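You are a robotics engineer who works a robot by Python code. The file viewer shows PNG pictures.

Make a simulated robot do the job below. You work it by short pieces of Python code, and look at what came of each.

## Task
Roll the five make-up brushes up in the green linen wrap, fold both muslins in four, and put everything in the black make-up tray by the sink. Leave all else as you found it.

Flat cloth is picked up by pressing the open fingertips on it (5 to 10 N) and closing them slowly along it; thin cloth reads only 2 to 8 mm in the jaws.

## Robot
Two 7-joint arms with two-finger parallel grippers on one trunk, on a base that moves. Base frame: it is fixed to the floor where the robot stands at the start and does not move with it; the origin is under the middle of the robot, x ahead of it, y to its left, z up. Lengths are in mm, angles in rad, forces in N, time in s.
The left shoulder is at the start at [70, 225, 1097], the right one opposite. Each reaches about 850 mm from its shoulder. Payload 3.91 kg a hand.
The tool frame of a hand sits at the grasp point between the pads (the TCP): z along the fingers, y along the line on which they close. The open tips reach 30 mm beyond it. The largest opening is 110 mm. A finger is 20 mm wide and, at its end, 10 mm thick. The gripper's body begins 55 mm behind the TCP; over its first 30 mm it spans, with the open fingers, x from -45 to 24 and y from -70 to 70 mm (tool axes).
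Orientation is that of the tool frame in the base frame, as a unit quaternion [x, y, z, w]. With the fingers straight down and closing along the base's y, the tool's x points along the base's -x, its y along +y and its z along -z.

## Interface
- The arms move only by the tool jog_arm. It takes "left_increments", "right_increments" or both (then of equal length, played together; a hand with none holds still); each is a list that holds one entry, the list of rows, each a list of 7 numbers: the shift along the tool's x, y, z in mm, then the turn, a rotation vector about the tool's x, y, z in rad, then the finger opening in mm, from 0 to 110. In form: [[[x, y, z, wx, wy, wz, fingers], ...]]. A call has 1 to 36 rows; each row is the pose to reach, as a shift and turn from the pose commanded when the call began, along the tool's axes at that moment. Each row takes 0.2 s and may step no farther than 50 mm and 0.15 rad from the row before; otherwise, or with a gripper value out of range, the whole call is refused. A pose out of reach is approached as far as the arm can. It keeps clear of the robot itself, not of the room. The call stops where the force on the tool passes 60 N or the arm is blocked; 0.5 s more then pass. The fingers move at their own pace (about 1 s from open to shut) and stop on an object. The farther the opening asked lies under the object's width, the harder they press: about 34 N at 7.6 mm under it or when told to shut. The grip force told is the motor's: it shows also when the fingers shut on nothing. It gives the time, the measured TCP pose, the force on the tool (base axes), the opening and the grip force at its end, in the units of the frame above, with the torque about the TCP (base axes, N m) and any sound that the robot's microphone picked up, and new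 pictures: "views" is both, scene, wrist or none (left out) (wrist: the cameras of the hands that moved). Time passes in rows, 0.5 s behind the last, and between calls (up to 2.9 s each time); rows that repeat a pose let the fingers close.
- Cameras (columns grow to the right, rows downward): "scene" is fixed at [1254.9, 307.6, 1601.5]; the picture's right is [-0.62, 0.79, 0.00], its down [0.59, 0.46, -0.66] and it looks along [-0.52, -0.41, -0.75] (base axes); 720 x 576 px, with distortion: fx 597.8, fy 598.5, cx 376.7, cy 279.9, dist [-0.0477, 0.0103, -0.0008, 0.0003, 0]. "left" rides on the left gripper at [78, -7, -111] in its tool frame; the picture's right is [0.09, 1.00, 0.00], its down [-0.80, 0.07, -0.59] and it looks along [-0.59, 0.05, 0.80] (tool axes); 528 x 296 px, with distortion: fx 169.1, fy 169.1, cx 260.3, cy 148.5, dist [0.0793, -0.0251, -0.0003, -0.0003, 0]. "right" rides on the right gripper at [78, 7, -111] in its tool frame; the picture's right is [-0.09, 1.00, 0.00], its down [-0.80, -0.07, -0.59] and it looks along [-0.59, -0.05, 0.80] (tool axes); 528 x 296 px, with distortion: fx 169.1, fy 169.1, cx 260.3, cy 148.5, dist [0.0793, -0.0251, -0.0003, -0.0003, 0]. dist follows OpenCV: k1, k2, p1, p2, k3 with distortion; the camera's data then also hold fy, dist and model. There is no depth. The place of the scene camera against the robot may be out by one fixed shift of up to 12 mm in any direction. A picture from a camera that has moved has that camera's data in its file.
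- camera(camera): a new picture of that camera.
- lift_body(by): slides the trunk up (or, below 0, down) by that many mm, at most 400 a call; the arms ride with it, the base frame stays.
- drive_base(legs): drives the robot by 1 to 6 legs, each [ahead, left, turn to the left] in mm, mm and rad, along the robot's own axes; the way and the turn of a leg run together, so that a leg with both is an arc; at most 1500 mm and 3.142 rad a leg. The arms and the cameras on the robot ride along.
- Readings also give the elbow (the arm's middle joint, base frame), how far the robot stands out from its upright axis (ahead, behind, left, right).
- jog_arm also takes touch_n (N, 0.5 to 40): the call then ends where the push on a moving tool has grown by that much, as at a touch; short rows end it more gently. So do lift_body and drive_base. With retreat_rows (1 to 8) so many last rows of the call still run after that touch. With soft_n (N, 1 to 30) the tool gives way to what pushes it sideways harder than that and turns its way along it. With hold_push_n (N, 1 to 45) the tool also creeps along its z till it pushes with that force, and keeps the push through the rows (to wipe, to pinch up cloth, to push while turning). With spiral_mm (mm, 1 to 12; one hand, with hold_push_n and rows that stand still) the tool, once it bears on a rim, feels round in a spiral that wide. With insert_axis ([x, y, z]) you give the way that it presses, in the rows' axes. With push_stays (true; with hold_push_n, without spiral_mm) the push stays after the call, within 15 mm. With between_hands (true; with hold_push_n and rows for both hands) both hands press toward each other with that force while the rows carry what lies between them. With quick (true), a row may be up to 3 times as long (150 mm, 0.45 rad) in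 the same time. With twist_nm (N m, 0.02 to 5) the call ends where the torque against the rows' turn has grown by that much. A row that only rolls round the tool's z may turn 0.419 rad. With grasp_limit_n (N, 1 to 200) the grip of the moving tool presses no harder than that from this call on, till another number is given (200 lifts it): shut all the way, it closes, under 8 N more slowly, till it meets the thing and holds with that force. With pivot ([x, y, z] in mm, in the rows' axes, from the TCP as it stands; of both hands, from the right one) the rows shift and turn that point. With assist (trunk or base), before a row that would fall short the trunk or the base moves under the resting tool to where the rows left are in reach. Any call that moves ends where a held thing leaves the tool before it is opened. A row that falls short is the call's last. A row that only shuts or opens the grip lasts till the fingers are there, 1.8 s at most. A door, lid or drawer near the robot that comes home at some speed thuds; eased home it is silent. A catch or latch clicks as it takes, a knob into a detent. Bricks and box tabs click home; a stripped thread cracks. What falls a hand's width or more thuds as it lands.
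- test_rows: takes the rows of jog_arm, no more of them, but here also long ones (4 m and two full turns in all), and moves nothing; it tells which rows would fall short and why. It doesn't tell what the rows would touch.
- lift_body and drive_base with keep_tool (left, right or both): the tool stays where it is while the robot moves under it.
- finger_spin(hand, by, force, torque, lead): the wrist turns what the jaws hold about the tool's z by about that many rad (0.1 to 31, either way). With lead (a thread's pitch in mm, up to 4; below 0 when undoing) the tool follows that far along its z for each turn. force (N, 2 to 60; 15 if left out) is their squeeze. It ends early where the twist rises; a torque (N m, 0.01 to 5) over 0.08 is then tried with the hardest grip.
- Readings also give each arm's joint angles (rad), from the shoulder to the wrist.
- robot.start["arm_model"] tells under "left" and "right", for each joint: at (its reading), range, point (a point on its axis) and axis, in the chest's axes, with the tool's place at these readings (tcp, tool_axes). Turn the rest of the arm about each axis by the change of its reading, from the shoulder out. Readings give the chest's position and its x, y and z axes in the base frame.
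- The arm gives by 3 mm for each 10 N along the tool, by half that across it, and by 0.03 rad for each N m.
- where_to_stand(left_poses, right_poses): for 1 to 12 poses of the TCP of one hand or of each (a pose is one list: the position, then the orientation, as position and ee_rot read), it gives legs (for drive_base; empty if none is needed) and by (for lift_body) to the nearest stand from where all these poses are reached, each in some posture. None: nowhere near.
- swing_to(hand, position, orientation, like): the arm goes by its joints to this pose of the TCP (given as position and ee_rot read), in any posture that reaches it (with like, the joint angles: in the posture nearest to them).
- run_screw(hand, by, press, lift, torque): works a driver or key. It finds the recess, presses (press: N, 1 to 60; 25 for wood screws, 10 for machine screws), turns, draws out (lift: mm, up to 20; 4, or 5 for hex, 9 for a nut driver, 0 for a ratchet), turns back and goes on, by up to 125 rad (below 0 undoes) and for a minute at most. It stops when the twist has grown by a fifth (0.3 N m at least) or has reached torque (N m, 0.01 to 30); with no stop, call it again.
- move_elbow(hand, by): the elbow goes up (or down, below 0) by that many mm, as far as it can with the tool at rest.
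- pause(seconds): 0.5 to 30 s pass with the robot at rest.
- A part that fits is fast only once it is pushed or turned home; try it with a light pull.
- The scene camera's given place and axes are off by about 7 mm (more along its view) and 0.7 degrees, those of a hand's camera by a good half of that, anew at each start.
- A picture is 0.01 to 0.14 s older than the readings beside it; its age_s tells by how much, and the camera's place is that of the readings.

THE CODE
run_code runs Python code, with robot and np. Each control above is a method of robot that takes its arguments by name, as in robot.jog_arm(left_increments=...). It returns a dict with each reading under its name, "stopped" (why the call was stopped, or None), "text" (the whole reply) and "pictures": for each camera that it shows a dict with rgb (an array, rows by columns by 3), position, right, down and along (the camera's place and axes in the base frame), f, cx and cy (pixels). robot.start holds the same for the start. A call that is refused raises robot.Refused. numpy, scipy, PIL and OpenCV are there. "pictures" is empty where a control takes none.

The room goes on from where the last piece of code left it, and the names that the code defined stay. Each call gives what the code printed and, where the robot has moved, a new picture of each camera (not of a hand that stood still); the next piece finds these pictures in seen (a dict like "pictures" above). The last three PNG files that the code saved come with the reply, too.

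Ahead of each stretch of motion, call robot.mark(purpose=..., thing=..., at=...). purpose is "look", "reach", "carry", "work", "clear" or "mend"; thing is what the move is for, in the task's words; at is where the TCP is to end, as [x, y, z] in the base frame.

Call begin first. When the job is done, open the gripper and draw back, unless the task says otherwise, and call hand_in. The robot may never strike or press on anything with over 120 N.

Request:
begin()

```text
The code runs in /workdir/runs/start0.
time: 0.0
left_position: [489.1, 150.6, 1063.3]
left_ee_rot: [0.0, 1.0, 0.001, -0.001]
left_contact_force: [0.0, 0.0, 0.0]
left_torque: [0.0, 0.0, 0.0]
left_grip_width: 110.0
left_finger_force: 0.2
left_joint angles: [2.588, 0.368, -2.295, 1.628, -1.302, 0.902, 2.601]
left_elbow: [231.0, 319.0, 1332.0]
right_position: [447.3, -248.8, 1087.9]
right_ee_rot: [-0.001, 1.0, 0.0, -0.001]
right_contact_force: [0.0, 0.0, 0.0]
right_torque: [0.0, 0.0, 0.0]
right_grip_width: 110.0
right_finger_force: 0.0
right_joint angles: [-0.358, 2.553, 0.712, 1.759, -1.45, 0.894, 2.358]
right_elbow: [174.0, -380.0, 1332.0]
trunk travel left (down, up): [-592.0, 348.0]
robot x, y, heading: [-2.6, -1.8, 0.004]
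stands out: [540.0, 260.0, 400.0, 460.0]
chest position: [4.1, -0.5, 1096.4]
chest axes: [[1.0, 0.0, -0.0037], [0.0, 1.0, 0.0005], [0.0037, -0.0005, 1.0]]
at 0 s; pictures: scene, right, left
```

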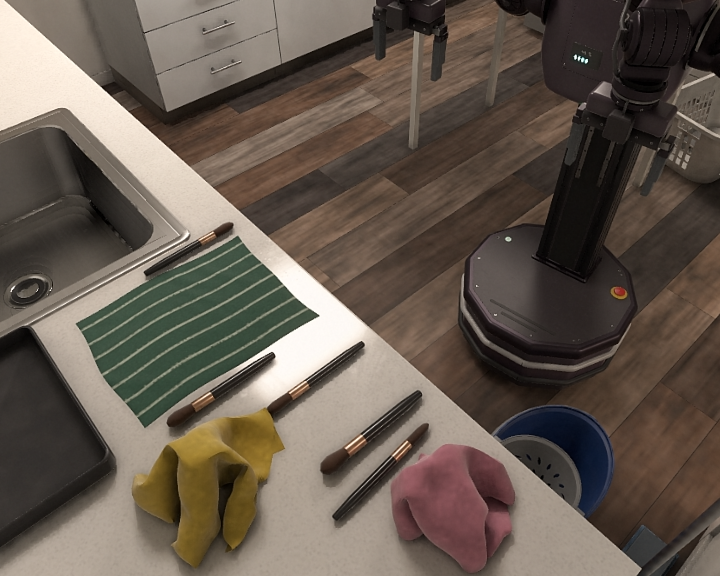

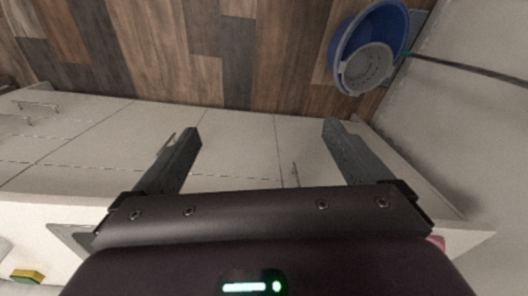

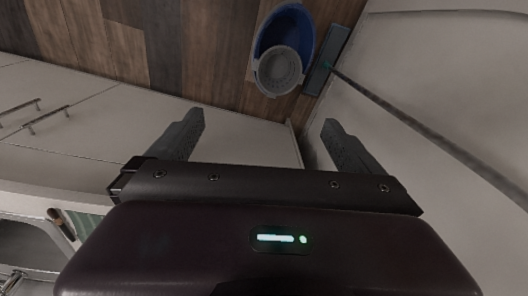

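```python
import cv2, json
from PIL import Image
s=robot.start
print({k:(v if k not in('pictures','text') else None) for k,v in s.items()})
for k,p in s['pictures'].items():
    print(k,{a:b for a,b in p.items() if a!='rgb'})
im=s['pictures']['scene']['rgb']
Image.fromarray(im).resize((1800,1440),Image.LANCZOS).save('scene_big.png')
```

```text
{'stopped': None, 'text': None, 'time': 0.0, 'left_position': [489.1, 150.6, 1063.3], 'left_ee_rot': [0.0, 1.0, 0.001, -0.001], 'left_contact_force': [0.0, 0.0, 0.0], 'left_torque': [0.0, 0.0, 0.0], 'left_grip_width': 110.0, 'left_finger_force': 0.2, 'left_joint angles': [2.588, 0.368, -2.295, 1.628, -1.302, 0.902, 2.601], 'left_elbow': [231.0, 319.0, 1332.0], 'right_position': [447.3, -248.8, 1087.9], 'right_ee_rot': [-0.001, 1.0, 0.0, -0.001], 'right_contact_force': [0.0, 0.0, 0.0], 'right_torque': [0.0, 0.0, 0.0], 'right_grip_width': 110.0, 'right_finger_force': 0.0, 'right_joint angles': [-0.358, 2.553, 0.712, 1.759, -1.45, 0.894, 2.358], 'right_elbow': [174.0, -380.0, 1332.0], 'trunk travel left (down, up)': [-592.0, 348.0], 'robot x, y, heading': [-2.6, -1.8, 0.004], 'stands out': [540.0, 260.0, 400.0, 460.0], 'chest position': [4.1, -0.5, 1096.4], 'chest axes': [[1.0, 0.0, -0.0037], [0.0, 1.0, 0.0005], [0.0037, -0.0005, 1.0]], 'pictures': None, 'arm_model': {'left': {'at': [2.5892, 0.36879, -2.29424, 1.62892, -1.30202, 0.90181, 2.60072], 'range': [[-1.15192, 2.96706], [-0.40143, 2.56563], [-2.56563, 2.56563], [0.03491, 2.51327], [-1.46608, 1.46608], [-2.00713, 2.00713], [-3.00197, 3.00197]], 'point': [[65.9, 155.5, 0.4], [65.9, 225.5, 0.3], [109.7, 258.0, 72.0], [226.0, 319.8, 236.8], [429.2, 121.2, 206.8], [479.9, 151.6, 160.6], [480.3, 151.6, 105.6]], 'axis': [[0.0, -1.0, 0.0005], [-0.8532, 0.0002, 0.5216], [-0.4865, -0.3608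, -0.7957], [0.515, 0.6172, -0.5948], [-0.5267, -0.3195, -0.7877], [-0.5152, 0.8571, -0.0032], [-0.0062, 0.0, 1.0]], 'slides': [False, False, False, False, False, False, False], 'tcp': [481.1, 151.6, -29.4], 'tool_axes': [[-1.0, -0.0003, -0.0062], [-0.0003, 1.0, 0.0], [0.0062, 0.0, -1.0]]}, 'right': {'at': [-0.35727, 2.55394, 0.71279, 1.76016, -1.45072, 0.89291, 2.35794], 'range': [[-1.15192, 2.96706], [-0.40143, 2.56563], [-2.56563, 2.56563], [0.03491, 2.51327], [-1.46608, 1.46608], [-2.00713, 2.00713], [-3.00197, 3.00197]], 'point': [[65.9, -154.5, 0.5], [65.9, -224.5, 0.5], [91.8, -274.4, 70.8], [169.0, -379.8, 236.4], [396.2, -206.6, 232.0], [437.9, -247.8, 185.2], [438.3, -247.8, 130.2]], 'axis': [[0.0, -1.0, 0.0005], [-0.9382, 0.0002, 0.3462], [0.2881, -0.5541, 0.781], [-0.4682, 0.6299, 0.6197], [0.4402, -0.4418, 0.7817], [0.7046, 0.7096, 0.0043], [0.0062, -0.0002, -1.0]], 'slides': [False, False, False, False, False, False, False], 'tcp': [439.1, -247.8, -4.8], 'tool_axes': [[-1.0, -0.0018, -0.0062], [-0.0018, 1.0, -0.0002], [0.0062, -0.0002, -1.0]]}}}
scene {'position': array([1254.9,  307.6, 1601.5]), 'right': array([-0.6158,  0.7879,  0.    ]), 'down': array([ 0.5912,  0.4621, -0.661 ]), 'along': array([-0.5208, -0.4071, -0.7503]), 'f': 597.8, 'cx': 376.7, 'cy': 279.9, 'fy': 598.5, 'dist': array([-0.0477,  0.0103, -0.0008,  0.0003,  0.    ]), 'model': 'radial', 'age_s': 0.1}
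right {'position': array([ 368.4, -241.7, 1199.5]), 'right': array([ 8.630e-02,  9.963e-01, -8.000e-04]), 'down': array([ 0.8014, -0.0689,  0.5941]), 'along': array([ 0.5919, -0.0518, -0.8044]), 'f': 169.1, 'cx': 260.3, 'cy': 148.5, 'fy': 169.1, 'dist': array([ 0.0793, -0.0251, -0.0003, -0.0003,  0.    ]), 'model': 'radial', 'age_s': 0.021}
left {'position': array([ 411.9,  143.3, 1174.6]), 'right': array([-8.830e-02,  9.961e-01, -1.000e-04]), 'down': array([0.8014, 0.0711, 0.5939]), 'along': array([ 0.5915,  0.0523, -0.8045]), 'f': 169.1, 'cx': 260.3, 'cy': 148.5, 'fy': 169.1, 'dist': array([ 0.0793, -0.0251, -0.0003, -0.0003,  0.    ]), 'model': 'radial', 'age_s': 0.037}
at 0 s; pictures: scene_big.png
```

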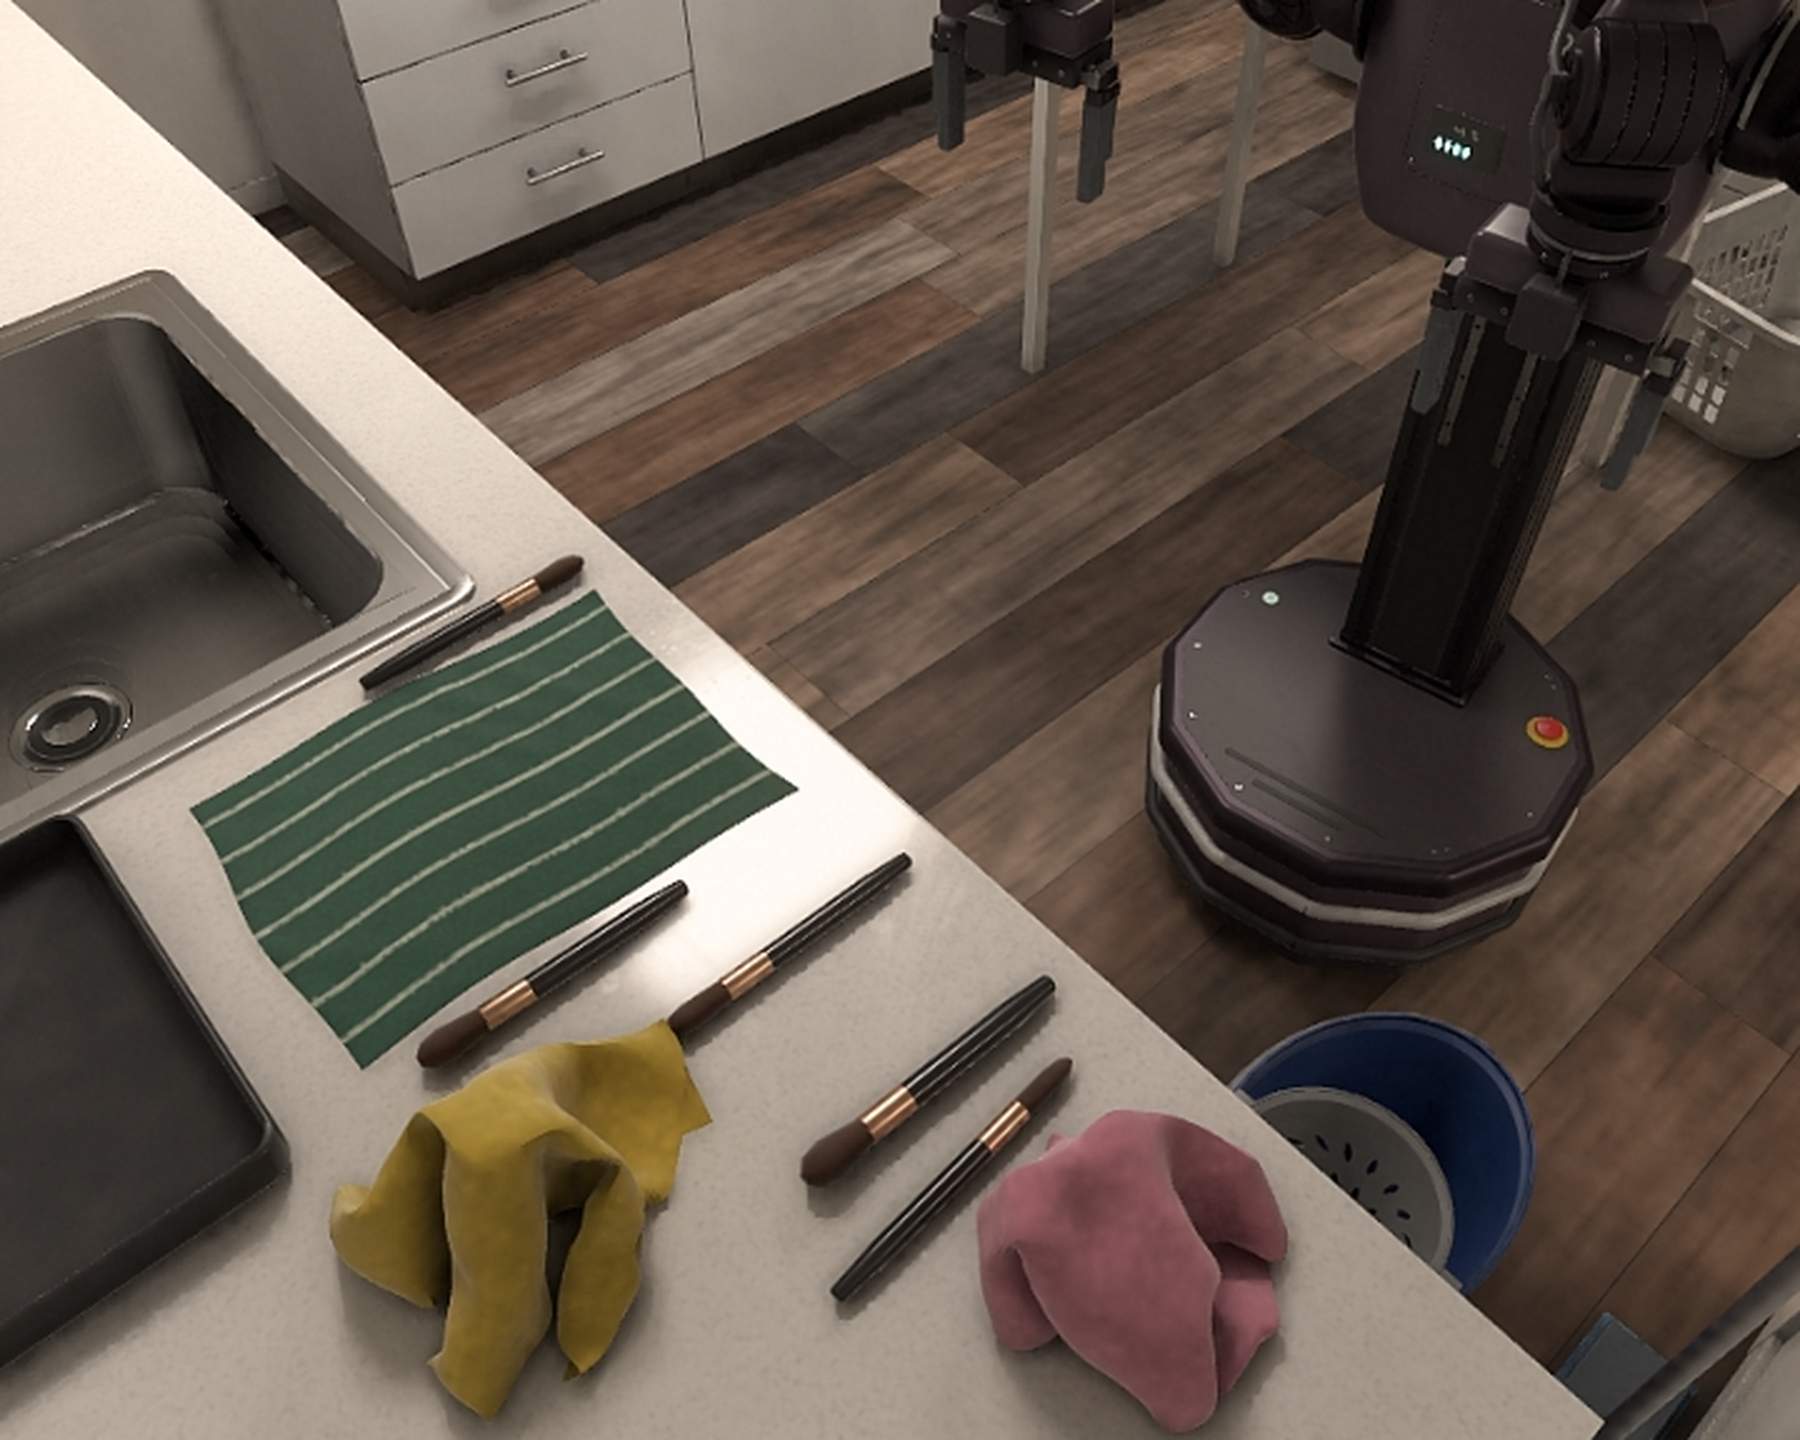

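```python
from scipy.spatial.transform import Rotation as Rot
def Kof(p): return np.array([[p['f'],0,p['cx']],[0,p.get('fy',p['f']),p['cy']],[0,0,1.]])
def Rof(p): return np.array([p['right'],p['down'],p['along']],float)
def ray(p,uv):
    n=cv2.undistortPointsIter(np.array(uv,float).reshape(-1,1,2),Kof(p),np.array(p['dist'],float),None,None,(3,100,1e-9)).reshape(-1,2)
    d=np.c_[n,np.ones(len(n))]@Rof(p)
    return d/np.linalg.norm(d,axis=1,keepdims=True)
def bp(p,uv,z):
    d=ray(p,uv); o=np.array(p['position'],float)
    r=o+d*((z-o[2])/d[:,2])[:,None]
    return r
def proj(p,P):
    P=np.array(P,float).reshape(-1,3)
    c=(P-np.array(p['position']))@Rof(p).T
    uv,_=cv2.projectPoints(c,np.zeros(3),np.zeros(3),Kof(p),np.array(p['dist'],float))
    return uv.reshape(-1,2)
def tri(obs):
    A=np.zeros((3,3));b=np.zeros(3)
    for p,uv in obs:
        d=ray(p,uv)[0];M=np.eye(3)-np.outer(d,d);A+=M;b+=M@np.array(p['position'])
    X=np.linalg.solve(A,b)
    return X,[np.round(proj(p,X)[0]-uv,1) for p,uv in obs]
def crop(p,box,k,name,grid=0,gain=1):
    im=p['rgb'] if isinstance(p,dict) else p
    x0,y0,x1,y1=box
    c=cv2.resize(im[y0:y1,x0:x1],None,fx=k,fy=k,interpolation=cv2.INTER_CUBIC)
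    if gain!=1: c=(255*(c/255.)**(1/gain)).astype(np.uint8)
    c=np.ascontiguousarray(c)
    if grid:
        for x in range((x0//grid+1)*grid,x1,grid):
            X=int((x-x0+.5)*k); cv2.line(c,(X,0),(X,12),(0,255,255),1); cv2.putText(c,str(x),(X-12,24),0,.4,(0,255,255),1)
            for y in range((y0//grid+1)*grid,y1,grid):
                Y=int((y-y0+.5)*k); cv2.circle(c,(X,Y),1,(0,255,255),-1)
        for y in range((y0//grid+1)*grid,y1,grid):
            Y=int((y-y0+.5)*k); cv2.line(c,(0,Y),(12,Y),(0,255,255),1); cv2.putText(c,str(y),(14,Y+4),0,.4,(0,255,255),1)
    Image.fromarray(c).save(name)
P0=s['pictures']
crop(P0['left'],(0,0,528,296),3,'l.png',grid=20,gain=1.5)
crop(P0['right'],(0,0,528,296),3,'r.png',grid=20,gain=1.3)
```

```text
at 0 s; pictures: l.png, r.png
```

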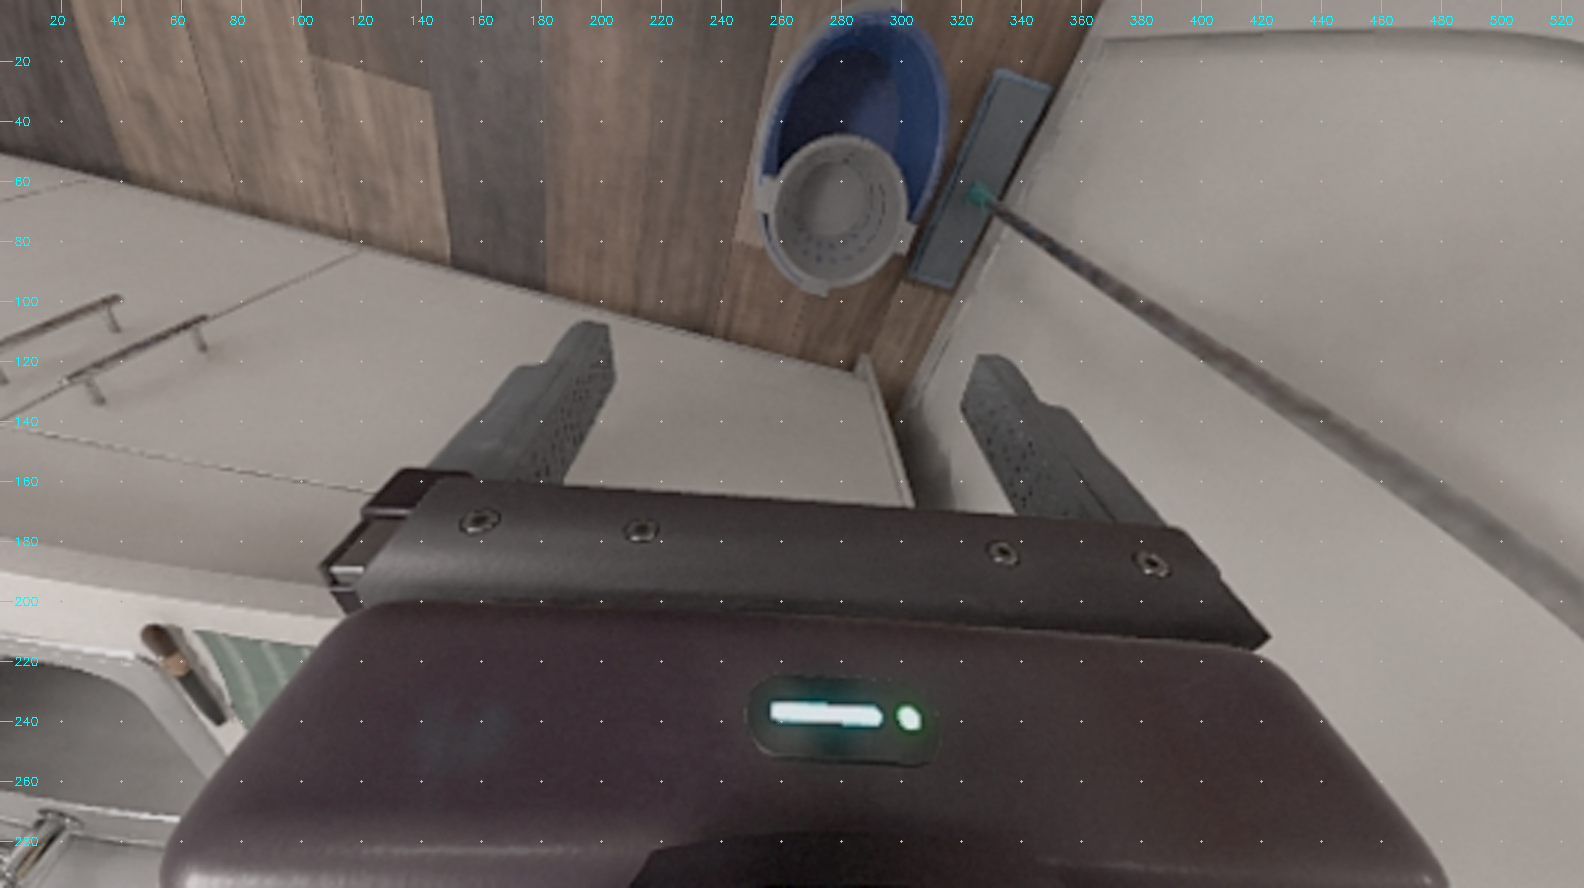

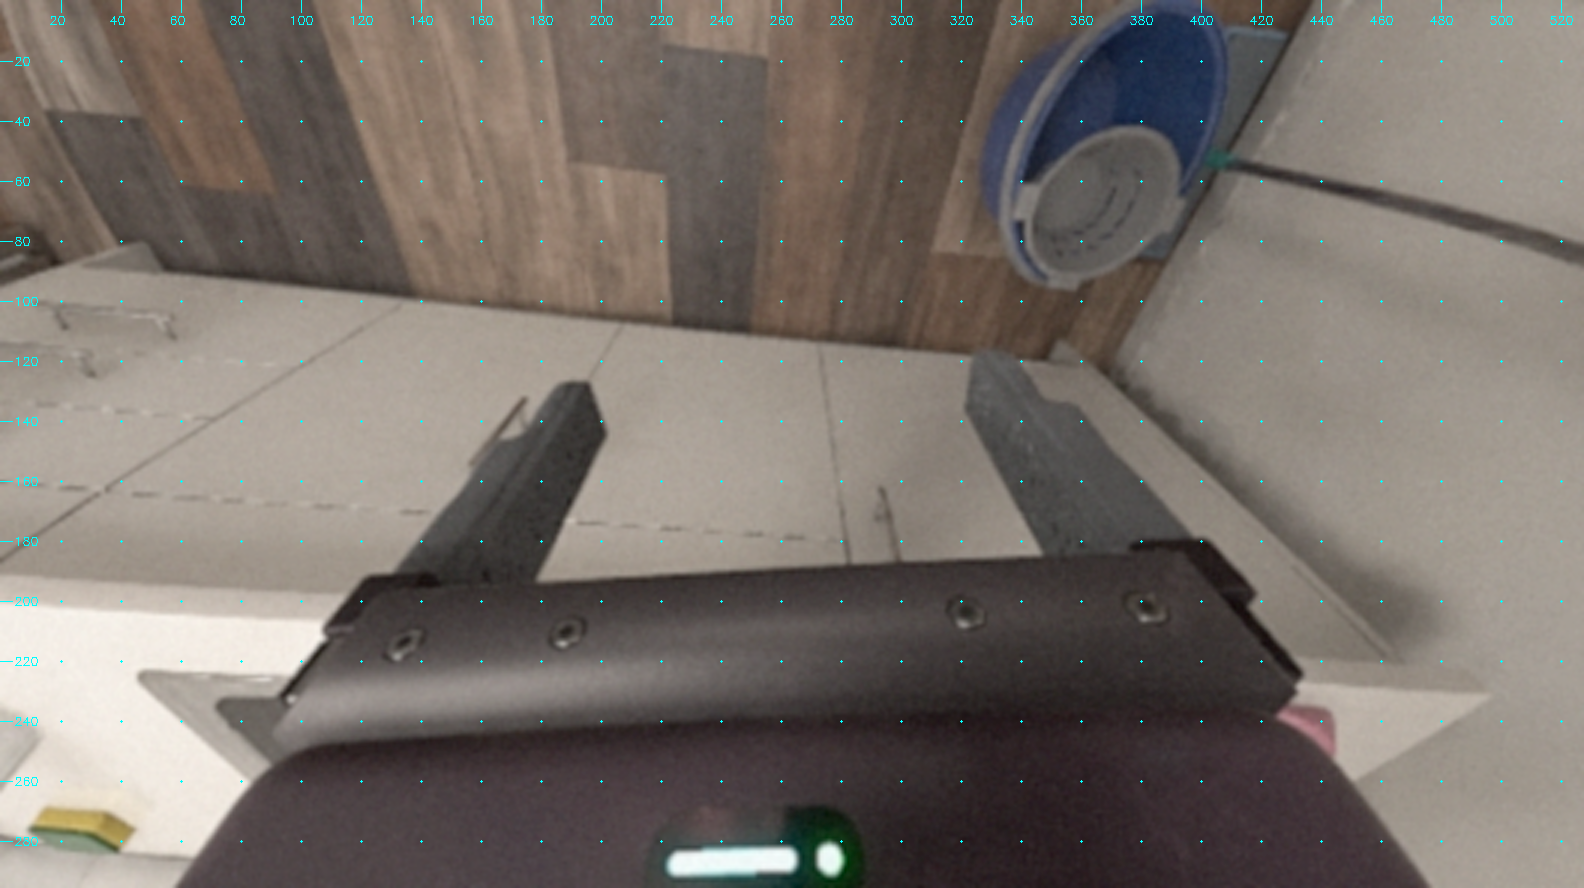

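```python
S=P0['scene']
print(tri([(P0['left'],(64.5,209.5)),(S,(238.3,236))]))
print(tri([(P0['left'],(50,209)),(S,(232.5,225))]))
print(tri([(P0['left'],(75,240)),(S,(145,273))]))
print(tri([(P0['right'],(46,224)),(S,(63,106.5))]))
print(tri([(P0['right'],(496,231)),(S,(642,569))]))
def ortho(p,z,box=(500,1300,-700,600),k=1.0,name=None,grid=50,gain=1):
    x0,x1,y0,y1=box
    # picture: up = +x, left = +y
    W=int((y1-y0)*k);H=int((x1-x0)*k)
    yy=y1-(np.arange(W)+.5)/k; xx=x1-(np.arange(H)+.5)/k
    Y,X=np.meshgrid(yy,xx)
    P=np.c_[X.ravel(),Y.ravel(),np.full(X.size,z)]
    c=(P-np.array(p['position']))@Rof(p).T
    zc=np.maximum(c[:,2],1e-3); a=c[:,0]/zc;b=c[:,1]/zc;r2=a*a+b*b
    k1,k2,p1,p2,k3=p['dist']
    f=1+k1*r2+k2*r2*r2+k3*r2**3
    u=p['f']*(a*f+2*p1*a*b+p2*(r2+2*a*a))+p['cx']; v=p['fy']*(b*f+p1*(r2+2*b*b)+2*p2*a*b)+p['cy']
    bad=(c[:,2]<1)|(r2>3.3); u[bad]=-50; v[bad]=-50
    o=cv2.remap(p['rgb'],u.reshape(H,W).astype(np.float32),v.reshape(H,W).astype(np.float32),cv2.INTER_CUBIC)
    if gain!=1: o=(255*(o/255.)**(1/gain)).astype(np.uint8)
    o=np.ascontiguousarray(o)
    if grid:
        for x in range(int(np.ceil(x0/grid))*grid,int(x1)+1,grid):
            r=int((x1-x)*k); cv2.putText(o,str(x),(2,r+4),0,.4,(0,255,255),1)
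            for y in range(int(np.ceil(y0/grid))*grid,int(y1)+1,grid):
                cv2.drawMarker(o,(int((y1-y)*k),r),(0,255,255),0,5,1)
        for y in range(int(np.ceil(y0/grid))*grid,int(y1)+1,grid):
            cv2.putText(o,str(y),(int((y1-y)*k)-14,12),0,.4,(0,255,255),1)
    if name: Image.fromarray(o).save(name)
    return o
```

```text
(array([ 839.29884077, -307.52080523,  907.50477713]), [array([-1. ,  0.3]), array([0.3, 0.8])])
(array([ 830.35096566, -329.96849337,  913.23865862]), [array([-0.8,  0.2]), array([0.2, 0.6])])
(array([ 989.77229512, -356.99282106,  911.25418713]), [array([-1.7,  0.7]), array([0.9, 2. ])])
(array([ 796.96038697, -897.56117632,  909.72884848]), [array([ 1.5, -0.8]), array([-0.8, -1.5])])
(array([937.16180036, 415.92185013, 919.15796034]), [array([ 2.7, -0. ]), array([-5.2,  0.9])])
at 0 s; pictures: none, as the robot has not moved
```

```python
o=ortho(S,908,box=(750,1400,-600,500),k=1.5,name='o.png')
print(bp(S,[(238.3,236),(319,315.5),(144.5,427),(76,323.5)],908).round())
print(bp(S,[(0,0),(240,208),(368,326),(642,569)],908).round())
```

```text
[[ 839. -309.  908.]
 [ 881.  -93.  908.]
 [1155. -149.  908.]
 [1113. -364.  908.]]
[[  605. -1516.   908.]
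 [  789.  -358.   908.]
 [  851.   -24.   908.]
 [  928.   422.   908.]]
at 0 s; pictures: o.png
```

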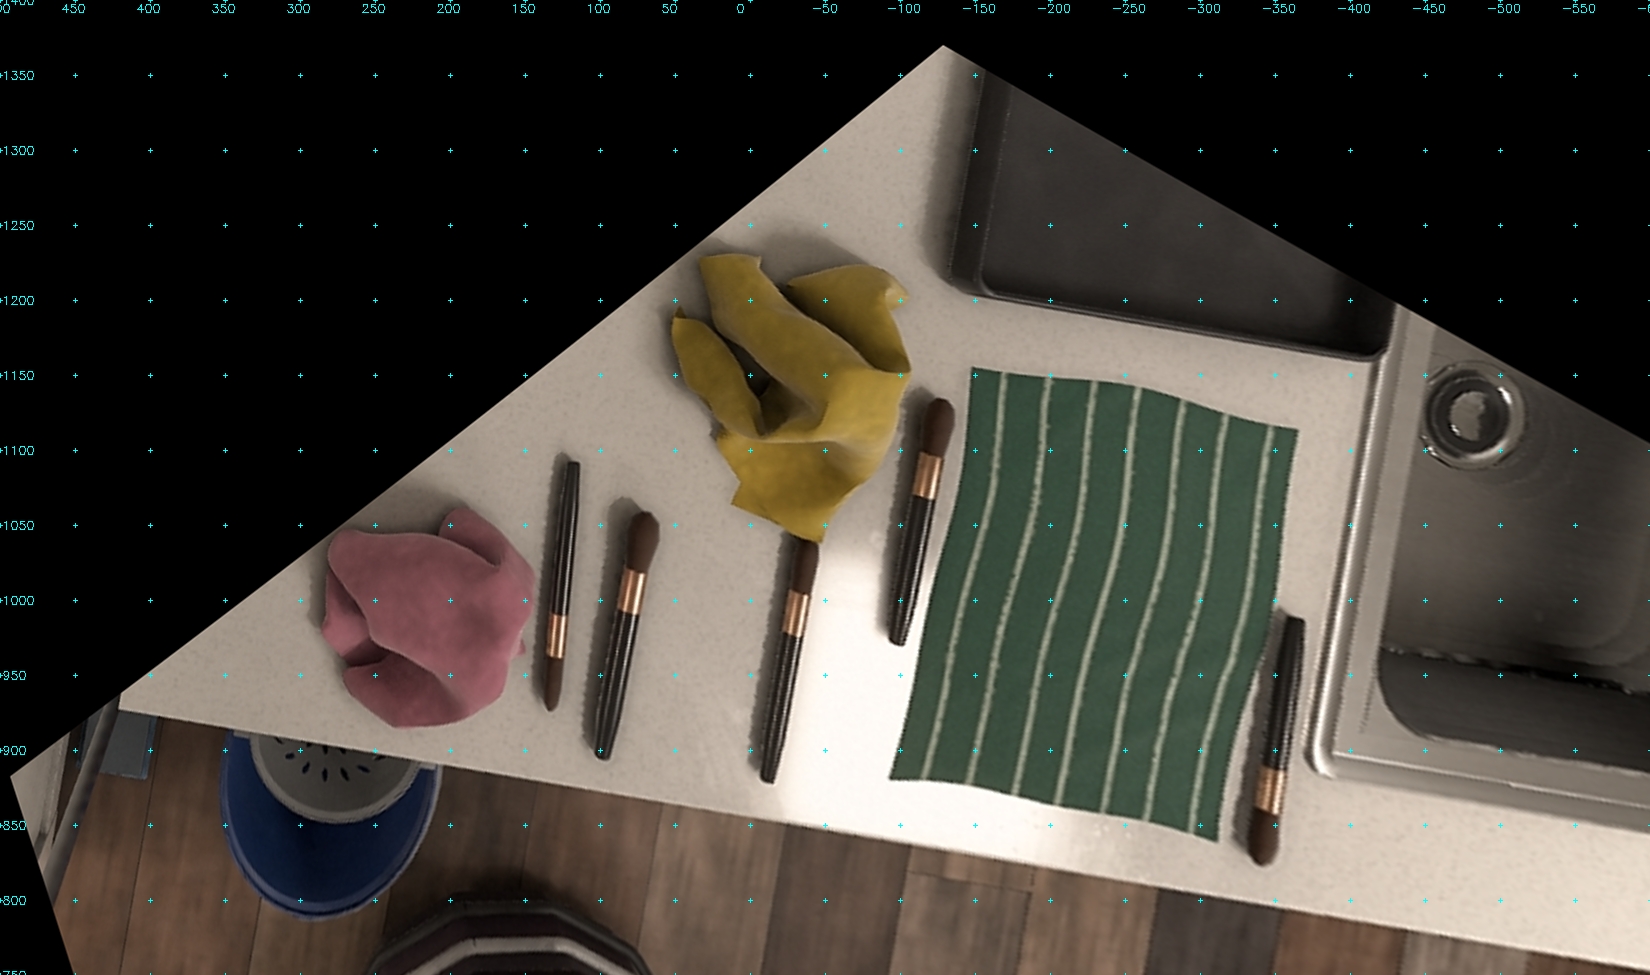

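```python
L0=P0['left'];R0=P0['right']
th=np.arctan2(-(928-605),(422+1516)); 
e=bp(S,[(120,104),(240,208),(368,326),(494,435),(642,569)],908)
pf=np.polyfit(e[:,1],e[:,0],1); print(pf,np.degrees(np.arctan(pf[0])))
th=-np.arctan(pf[0])
U=np.array([np.cos(th),np.sin(th),0]);V=np.array([-np.sin(th),np.cos(th),0]);Z=np.array([0,0,1.])
RC=np.c_[U,V,Z]
def toC(P): return np.array(P,float)@RC
def toB(P): return np.array(P,float)@RC.T
print('edge',toC(e).round())
print('mop joint',toC(tri([(L0,(326,64)),(R0,(405,53))])[0]))
print('bucket far lug',toC(tri([(L0,(273,97)),(R0,(354,95))])[0]), 'right lug',toC(tri([(L0,(254,64)),(R0,(340,67))])[0]))
print('mop head',toC(bp(L0,[(332,22),(350,28),(303,93),(317,96)],10)).round())
print('wall foot',toC(bp(L0,[(362,10),(330,75),(303,130)],0)).round(), toC(bp(R0,[(435,2),(400,68),(372,118)],0)).round())
print('bucket rim',toC(bp(L0,[(295,3),(253,55),(315,45),(262,25),(258,80)],260)).round())
print('bucket rim S',toC(bp(S,[(550,405),(613,465),(500,428)],260)).round())
print('cabinet foot',toC(bp(L0,[(0,52),(140,86),(285,123)],100)).round())
# mop handle as the meet of two planes
def plane(p,a,b):
    d=ray(p,[a,b]); n=np.cross(d[0],d[1]); n/=np.linalg.norm(n); return n,n@p['position']
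n1,d1=plane(L0,(330,67),(527,203)); n2,d2=plane(R0,(410,54),(527,85)); n3,d3=plane(S,(645,570),(719,508))
for z in (100,500,900,1200,1400):
    A=np.array([n1,n2,[0,0,1]]);X=np.linalg.solve(A,[d1,d2,z]);
    A=np.array([n1,n3,[0,0,1]]);X2=np.linalg.solve(A,[d1,d3,z]);print(toC(X).round(),toC(X2).round())
print('wrap',toC(bp(S,[(238.3,236),(319,315.5),(144.5,427),(76,323.5)],908)).round())
print('robot',toC([-2.6,-1.8,0]))
```

```text
[1.71472595e-01 8.53713897e+02] 9.730028892238186
edge [[ 843. -670.  908.]
 [ 838. -219.  908.]
 [ 843.  120.  908.]
 [ 840.  356.  908.]
 [ 843.  573.  908.]]
mop joint [485.90929805 613.80113158 120.47936162]
bucket far lug [684.49515521 361.51341085 259.64770013] right lug [550.21286764 223.51712515 285.14606224]
mop head [[299. 587.  10.]
 [299. 695.  10.]
 [684. 592.  10.]
 [679. 693.  10.]]
wall foot [[217. 716.   0.]
 [539. 715.   0.]
 [957. 714.   0.]] [[272. 720.   0.]
 [585. 721.   0.]
 [930. 717.   0.]]
bucket rim [[299. 333. 260.]
 [515. 210. 260.]
 [407. 474. 260.]
 [398. 223. 260.]
 [616. 260. 260.]]
bucket rim S [[349. 249. 260.]
 [369. 450. 260.]
 [492. 205. 260.]]
cabinet foot [[  882. -1109.   100.]
 [  882.  -406.   100.]
 [  887.   525.   100.]]
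[508. 729. 100.] [484. 638. 100.]
[508. 718. 500.] [487. 639. 500.]
[508. 707. 900.] [491. 639. 900.]
[ 508.  698. 1200.] [ 493.  640. 1200.]
[ 508.  693. 1400.] [ 495.  640. 1400.]
wrap [[ 879. -163.  908.]
 [ 884.   58.  908.]
 [1163.   49.  908.]
 [1159. -171.  908.]]
robot [-2.25838833 -2.21352256  0.        ]
at 0 s; pictures: none, as the robot has not moved
```

```python
AM=s['arm_model']
def rv(v): 
    return Rot.from_rotvec(v).as_matrix()
def rodr(a,t):
    K=np.array([[0,-a[2],a[1]],[a[2],0,-a[0]],[-a[1],a[0],0]]); return np.eye(3)+np.sin(t)*K+(1-np.cos(t))*K@K
AMn={h:{k:np.array(v,float) for k,v in AM[h].items()} for h in AM}
for h in AMn: AMn[h]['axis']/=np.linalg.norm(AMn[h]['axis'],axis=1,keepdims=True)
def fk(h,q):
    m=AMn[h];R=np.eye(3);t=np.zeros(3);pts=[];axs=[]
    for i in range(7):
        a=m['axis'][i];p=m['point'][i]
        pts.append(R@p+t);axs.append(R@a)
        Ri=rodr(a,q[i]-m['at'][i]); t=R@(p-Ri@p)+t; R=R@Ri
    return R@m['tcp']+t,R@m['tool_axes'].T,np.array(pts),np.array(axs)
def ik(h,p,Rt,q0,it=60):
    m=AMn[h];lo=m['range'][:,0]+.03;hi=m['range'][:,1]-.03;q=np.array(q0,float)
    for k in range(it):
        pp,R,pts,axs=fk(h,q)
        e=np.r_[(p-pp)/300,Rot.from_matrix(Rt@R.T).as_rotvec()]
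        if np.linalg.norm(e)<3e-3: return q,True
        J=np.r_[np.cross(axs,pp-pts).T/300,axs.T]
        w=np.ones(7)
        for _ in range(3):
            Jw=J*w; dq=Jw.T@np.linalg.solve(Jw@Jw.T+2e-3*np.eye(6),e)
            bad=((q+dq>hi)&(q>hi-1e-3))|((q+dq<lo)&(q<lo+1e-3))
            if not (bad&(w>0)).any():break
            w[bad]=0
        dq*=min(1,.3/np.abs(dq).max()); q=np.clip(q+dq,lo,hi)
    return q,False
RD=np.array([[-1,0,0],[0,1,0],[0,0,-1.]])
def ori(yaw=0,pitch=0,roll=0):
    # counter frame; yaw about z; pitch>0: fingers point ahead (+u); roll>0: fingers point left (+v). degrees
    return rv([0,-np.radians(pitch),0])@rv([np.radians(roll),0,0])@rv([0,0,np.radians(yaw)])@RD
q0={h:AMn[h]['at'] for h in AMn}
def reach(h,pc,Rc,base,zc):
    p=np.array(pc,float)-[base[0]+5,base[1],zc]
    return ik(h,p,Rc,q0[h])
for zc in (1096,1200,1300):
  for bu in (540,590):
    print('zc',zc,'bu',bu)
    for h,yaw,v in (('left',-90,20),('right',90,-130),('left',0,380)):
        for pitch in (-35,0,35):
            print('  ',h,yaw,v,pitch,''.join('#' if reach(h,(u,v,935),ori(yaw,pitch),(bu,-95),zc)[1] else '.' for u in range(850,1451,25)))
print(toC(bp(S,[(461,310),(636,310),(550,383)],60)).round())
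```

```text
zc 1096 bu 540
   left -90 20 -35 ######...................
   left -90 20 0 ##############...........
   left -90 20 35 ....#################....
   right 90 -130 -35 .........................
   right 90 -130 0 .........................
   right 90 -130 35 .........................
   left 0 380 -35 .........................
   left 0 380 0 ........####.............
   left 0 380 35 ###################......
zc 1096 bu 590
   left -90 20 -35 ########.................
   left -90 20 0 .###############.........
   left -90 20 35 ......#################..
   right 90 -130 -35 .........................
   right 90 -130 0 .........................
   right 90 -130 35 .........................
   left 0 380 -35 .........................
   left 0 380 0 ..........####...........
   left 0 380 35 .####################....
zc 1200 bu 540
   left -90 20 -35 #######..................
   left -90 20 0 ###############..........
   left -90 20 35 ...#################.....
   right 90 -130 -35 .........................
   right 90 -130 0 .........................
   right 90 -130 35 .........................
   left 0 380 -35 .........................
   left 0 380 0 #...#########............
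   left 0 380 35 .##################......
zc 1200 bu 590
   left -90 20 -35 #########................
   left -90 20 0 .################........
   left -90 20 35 .....#################...
   right 90 -130 -35 .........................
   right 90 -130 0 .........................
   right 90 -130 35 .........................
   left 0 380 -35 .........................
   left 0 380 0 ###...#########..........
   left 0 380 35 ...##################....
zc 1300 bu 540
   left -90 20 -35 ########.................
   left -90 20 0 ###############..........
   left -90 20 35 ####################.....
   right 90 -130 -35 .........................
   right 90 -130 0 .........................
   right 90 -130 35 .........................
   left 0 380 -35 .........................
   left 0 380 0 #############............
   left 0 380 35 ##################.......
zc 1300 bu 590
   left -90 20 -35 ##########...............
   left -90 20 0 #################........
   left -90 20 35 .#####################...
   right 90 -130 -35 .........................
   right 90 -130 0 .........................
   right 90 -130 35 .........................
   left 0 380 -35 .........................
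   left 0 380 0 ###############..........
   left 0 380 35 ####################.....
[[ 155. -205.   60.]
 [-275.  187.   60.]
 [ 164.  164.   60.]]
at 0 s; pictures: none, as the robot has not moved
```

```python
rng=np.random.default_rng(0)
def sols(h,pc,Rc,base,zc,n=40):
    m=AMn[h];p=np.array(pc,float)-[base[0]+5,base[1],zc];out=[]
    for i in range(n):
        q,ok=ik(h,p,Rc,rng.uniform(m['range'][:,0],m['range'][:,1]))
        if ok:
            mg=np.minimum(q-m['range'][:,0],m['range'][:,1]-q).min()
            out.append((mg,q,fk(h,q)[2][3]))
    out.sort(key=lambda a:-a[0]);return out
np.set_printoptions(precision=2,suppress=True,linewidth=160)
for h in ('left','right'):
    p,R,pts,axs=fk(h,np.zeros(7));print(h,p,'\n',pts,'\n',axs)
for zc in (1096,1300):
  for h,yaw,pc in (('right',90,(1000,-100,935)),('right',0,(920,-200,935)),('left',-90,(1000,20,935))):
    print(zc,h,yaw,pc)
    for mg,q,el in sols(h,pc,ori(yaw),(580,-95),zc)[:7]: print('   %.2f'%mg,q,el.round())
```

```text
left [  69.03  224.98 -849.72] 
 [[  65.9   155.5     0.4 ]
 [  65.87  225.5     0.42]
 [  66.23  225.44  -89.67]
 [  87.01  225.29 -299.6 ]
 [  68.15  225.2  -584.69]
 [  68.4   225.07 -659.72]
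 [  68.56  225.06 -714.72]] 
 [[ 0. -1.  0.]
 [ 1. -0.  0.]
 [-0.  0.  1.]
 [-0. -1.  0.]
 [ 1. -0.  0.]
 [-0. -1.  0.]
 [-0.  0.  1.]]
right [  69.02 -224.78 -849.52] 
 [[  65.9  -154.5     0.5 ]
 [  65.91 -224.5     0.5 ]
 [  66.22 -224.51  -89.51]
 [  87.06 -224.66 -299.41]
 [  68.08 -224.76 -584.51]
 [  68.39 -224.72 -659.52]
 [  68.56 -224.78 -714.52]] 
 [[ 0. -1.  0.]
 [-1.  0. -0.]
 [ 0. -0. -1.]
 [ 0. -1.  0.]
 [-1. -0. -0.]
 [ 0. -1.  0.]
 [ 0. -0. -1.]]
1096 right 90 (1000, -100, 935)
code6:29: RuntimeWarning: divide by zero encountered in scalar divide
  dq*=min(1,.3/np.abs(dq).max()); q=np.clip(q+dq,lo,hi)
   0.22 [ 2.57  0.03 -2.35  1.9  -0.58  0.75  1.85] [ 240. -218.  246.]
   0.16 [ 2.12  0.24 -1.86  1.8  -1.3   0.49  1.55] [ 320. -278.  152.]
   0.03 [ 2.01  0.26 -1.74  1.78 -1.44  0.41  1.51] [ 333. -283.  125.]
1096 right 0 (920, -200, 935)
   0.07 [ 2.72  0.4  -2.36  2.33 -0.72  0.62 -2.93] [ 193. -328.  253.]
   0.05 [ 2.68  0.43 -2.31  2.33 -0.79  0.61 -2.95] [ 202. -337.  244.]
1096 left -90 (1000, 20, 935)
   0.07 [ 2.13  0.59 -1.88  1.99 -1.39  0.43  1.37] [289. 375. 135.]
   0.06 [ 2.12  0.59 -1.87  1.99 -1.4   0.42  1.37] [290. 376. 132.]
   0.03 [ 2.09  0.59 -1.84  1.98 -1.43  0.41  1.36] [293. 377. 126.]
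1300 right 90 (1000, -100, 935)
   0.31 [ 1.86  0.06 -2.26  1.72 -0.87  0.2   1.63] [ 357. -227.   74.]
   0.28 [ 1.61  0.2  -1.96  1.66 -1.19  0.01  1.46] [ 364. -265.    6.]
   0.27 [ 1.6   0.2  -1.95  1.66 -1.2   0.    1.45] [ 364. -266.    3.]
   0.23 [ 1.57  0.21 -1.9   1.65 -1.24 -0.03  1.43] [ 363. -270.   -6.]
   0.23 [ 1.92  0.01 -2.34  1.73 -0.77  0.24  1.68] [ 352. -212.   92.]
   0.16 [ 1.5   0.23 -1.82  1.64 -1.31 -0.08  1.4 ] [ 361. -275.  -24.]
   0.15 [ 1.49  0.24 -1.81  1.63 -1.32 -0.09  1.4 ] [ 361. -276.  -28.]
1300 right 0 (920, -200, 935)
   0.04 [-0.21  0.07 -0.39  2.19 -0.05 -1.97  0.44] [  22. -237. -297.]
   0.04 [-0.22  0.05 -0.38  2.19 -0.08 -1.97  0.45] [  21. -233. -297.]
   0.03 [-0.14  0.2  -0.52  2.18  0.26 -1.98  0.31] [  42. -274. -295.]
   0.03 [-0.14  0.2  -0.52  2.18  0.26 -1.98  0.3 ] [  43. -274. -295.]
   0.03 [-0.13  0.22 -0.55  2.18  0.32 -1.98  0.28] [  47. -281. -294.]
   0.03 [-0.25 -0.06 -0.29  2.18 -0.31 -1.98  0.55] [  12. -202. -294.]
1300 left -90 (1000, 20, 935)
   0.38 [ 1.73  0.5  -2.12  1.87 -1.08  0.    1.33] [335. 355.  34.]
   0.36 [ 1.71  0.51 -2.09  1.87 -1.11 -0.01  1.32] [335. 357.  28.]
   0.29 [ 1.64  0.54 -2.01  1.86 -1.17 -0.05  1.29] [332. 364.  12.]
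   0.25 [ 1.88  0.4  -2.31  1.9  -0.91  0.09  1.41] [338. 330.  73.]
   0.24 [ 1.59  0.56 -1.94  1.85 -1.22 -0.08  1.27] [330. 369.  -2.]
   0.06 [ 1.37  0.6  -1.67  1.82 -1.41 -0.21  1.2 ] [319. 380. -52.]
   0.05 [ 1.36  0.6  -1.65  1.81 -1.41 -0.21  1.2 ] [318. 380. -54.]
at 0 s; pictures: none, as the robot has not moved
```

```python
print('back',toC(bp(R0,[(60,286),(5,278),(30,284)],908)).round())
print('tap',toC(bp(L0,[(18,272),(0,262),(50,270)],908)).round())
for z in (908,1000,1100,1200,1300):
    print(z,toC(bp(S,[(0,0),(0,150),(0,300),(0,450),(0,575),(360,575),(719,575)],z))[:,:2].round().tolist())
# base radius from scene
print(toC(bp(S,[(466,262),(637,290),(560,345),(505,230)],200)).round())
crop(S,(60,200,380,450),5,'a.png',grid=20)
crop(S,(110,380,540,576),4,'b.png',grid=20,gain=1.3)
```

```text
back [[ 1493. -1023.   908.]
 [ 1458. -1269.   908.]
 [ 1496. -1166.   908.]]
tap [[1384. -491.  908.]
 [1310. -522.  908.]
 [1310. -347.  908.]]
908 [[853.0, -1391.0], [1093.0, -684.0], [1228.0, -294.0], [1317.0, -45.0], [1372.0, 104.0], [1075.0, 367.0], [786.0, 635.0]]
1000 [[897.0, -1139.0], [1105.0, -525.0], [1222.0, -186.0], [1299.0, 30.0], [1347.0, 159.0], [1089.0, 387.0], [839.0, 619.0]]
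1100 [[945.0, -864.0], [1118.0, -352.0], [1216.0, -70.0], [1280.0, 110.0], [1320.0, 218.0], [1105.0, 408.0], [897.0, 602.0]]
1200 [[993.0, -589.0], [1132.0, -179.0], [1210.0, 47.0], [1261.0, 191.0], [1293.0, 277.0], [1121.0, 429.0], [954.0, 584.0]]
1300 [[1040.0, -314.0], [1145.0, -6.0], [1204.0, 164.0], [1242.0, 272.0], [1266.0, 337.0], [1137.0, 451.0], [1012.0, 567.0]]
[[  91. -262.  200.]
 [-215.  176.  200.]
 [ 133.  138.  200.]
 [-117. -273.  200.]]
at 0 s; pictures: a.png, b.png
```

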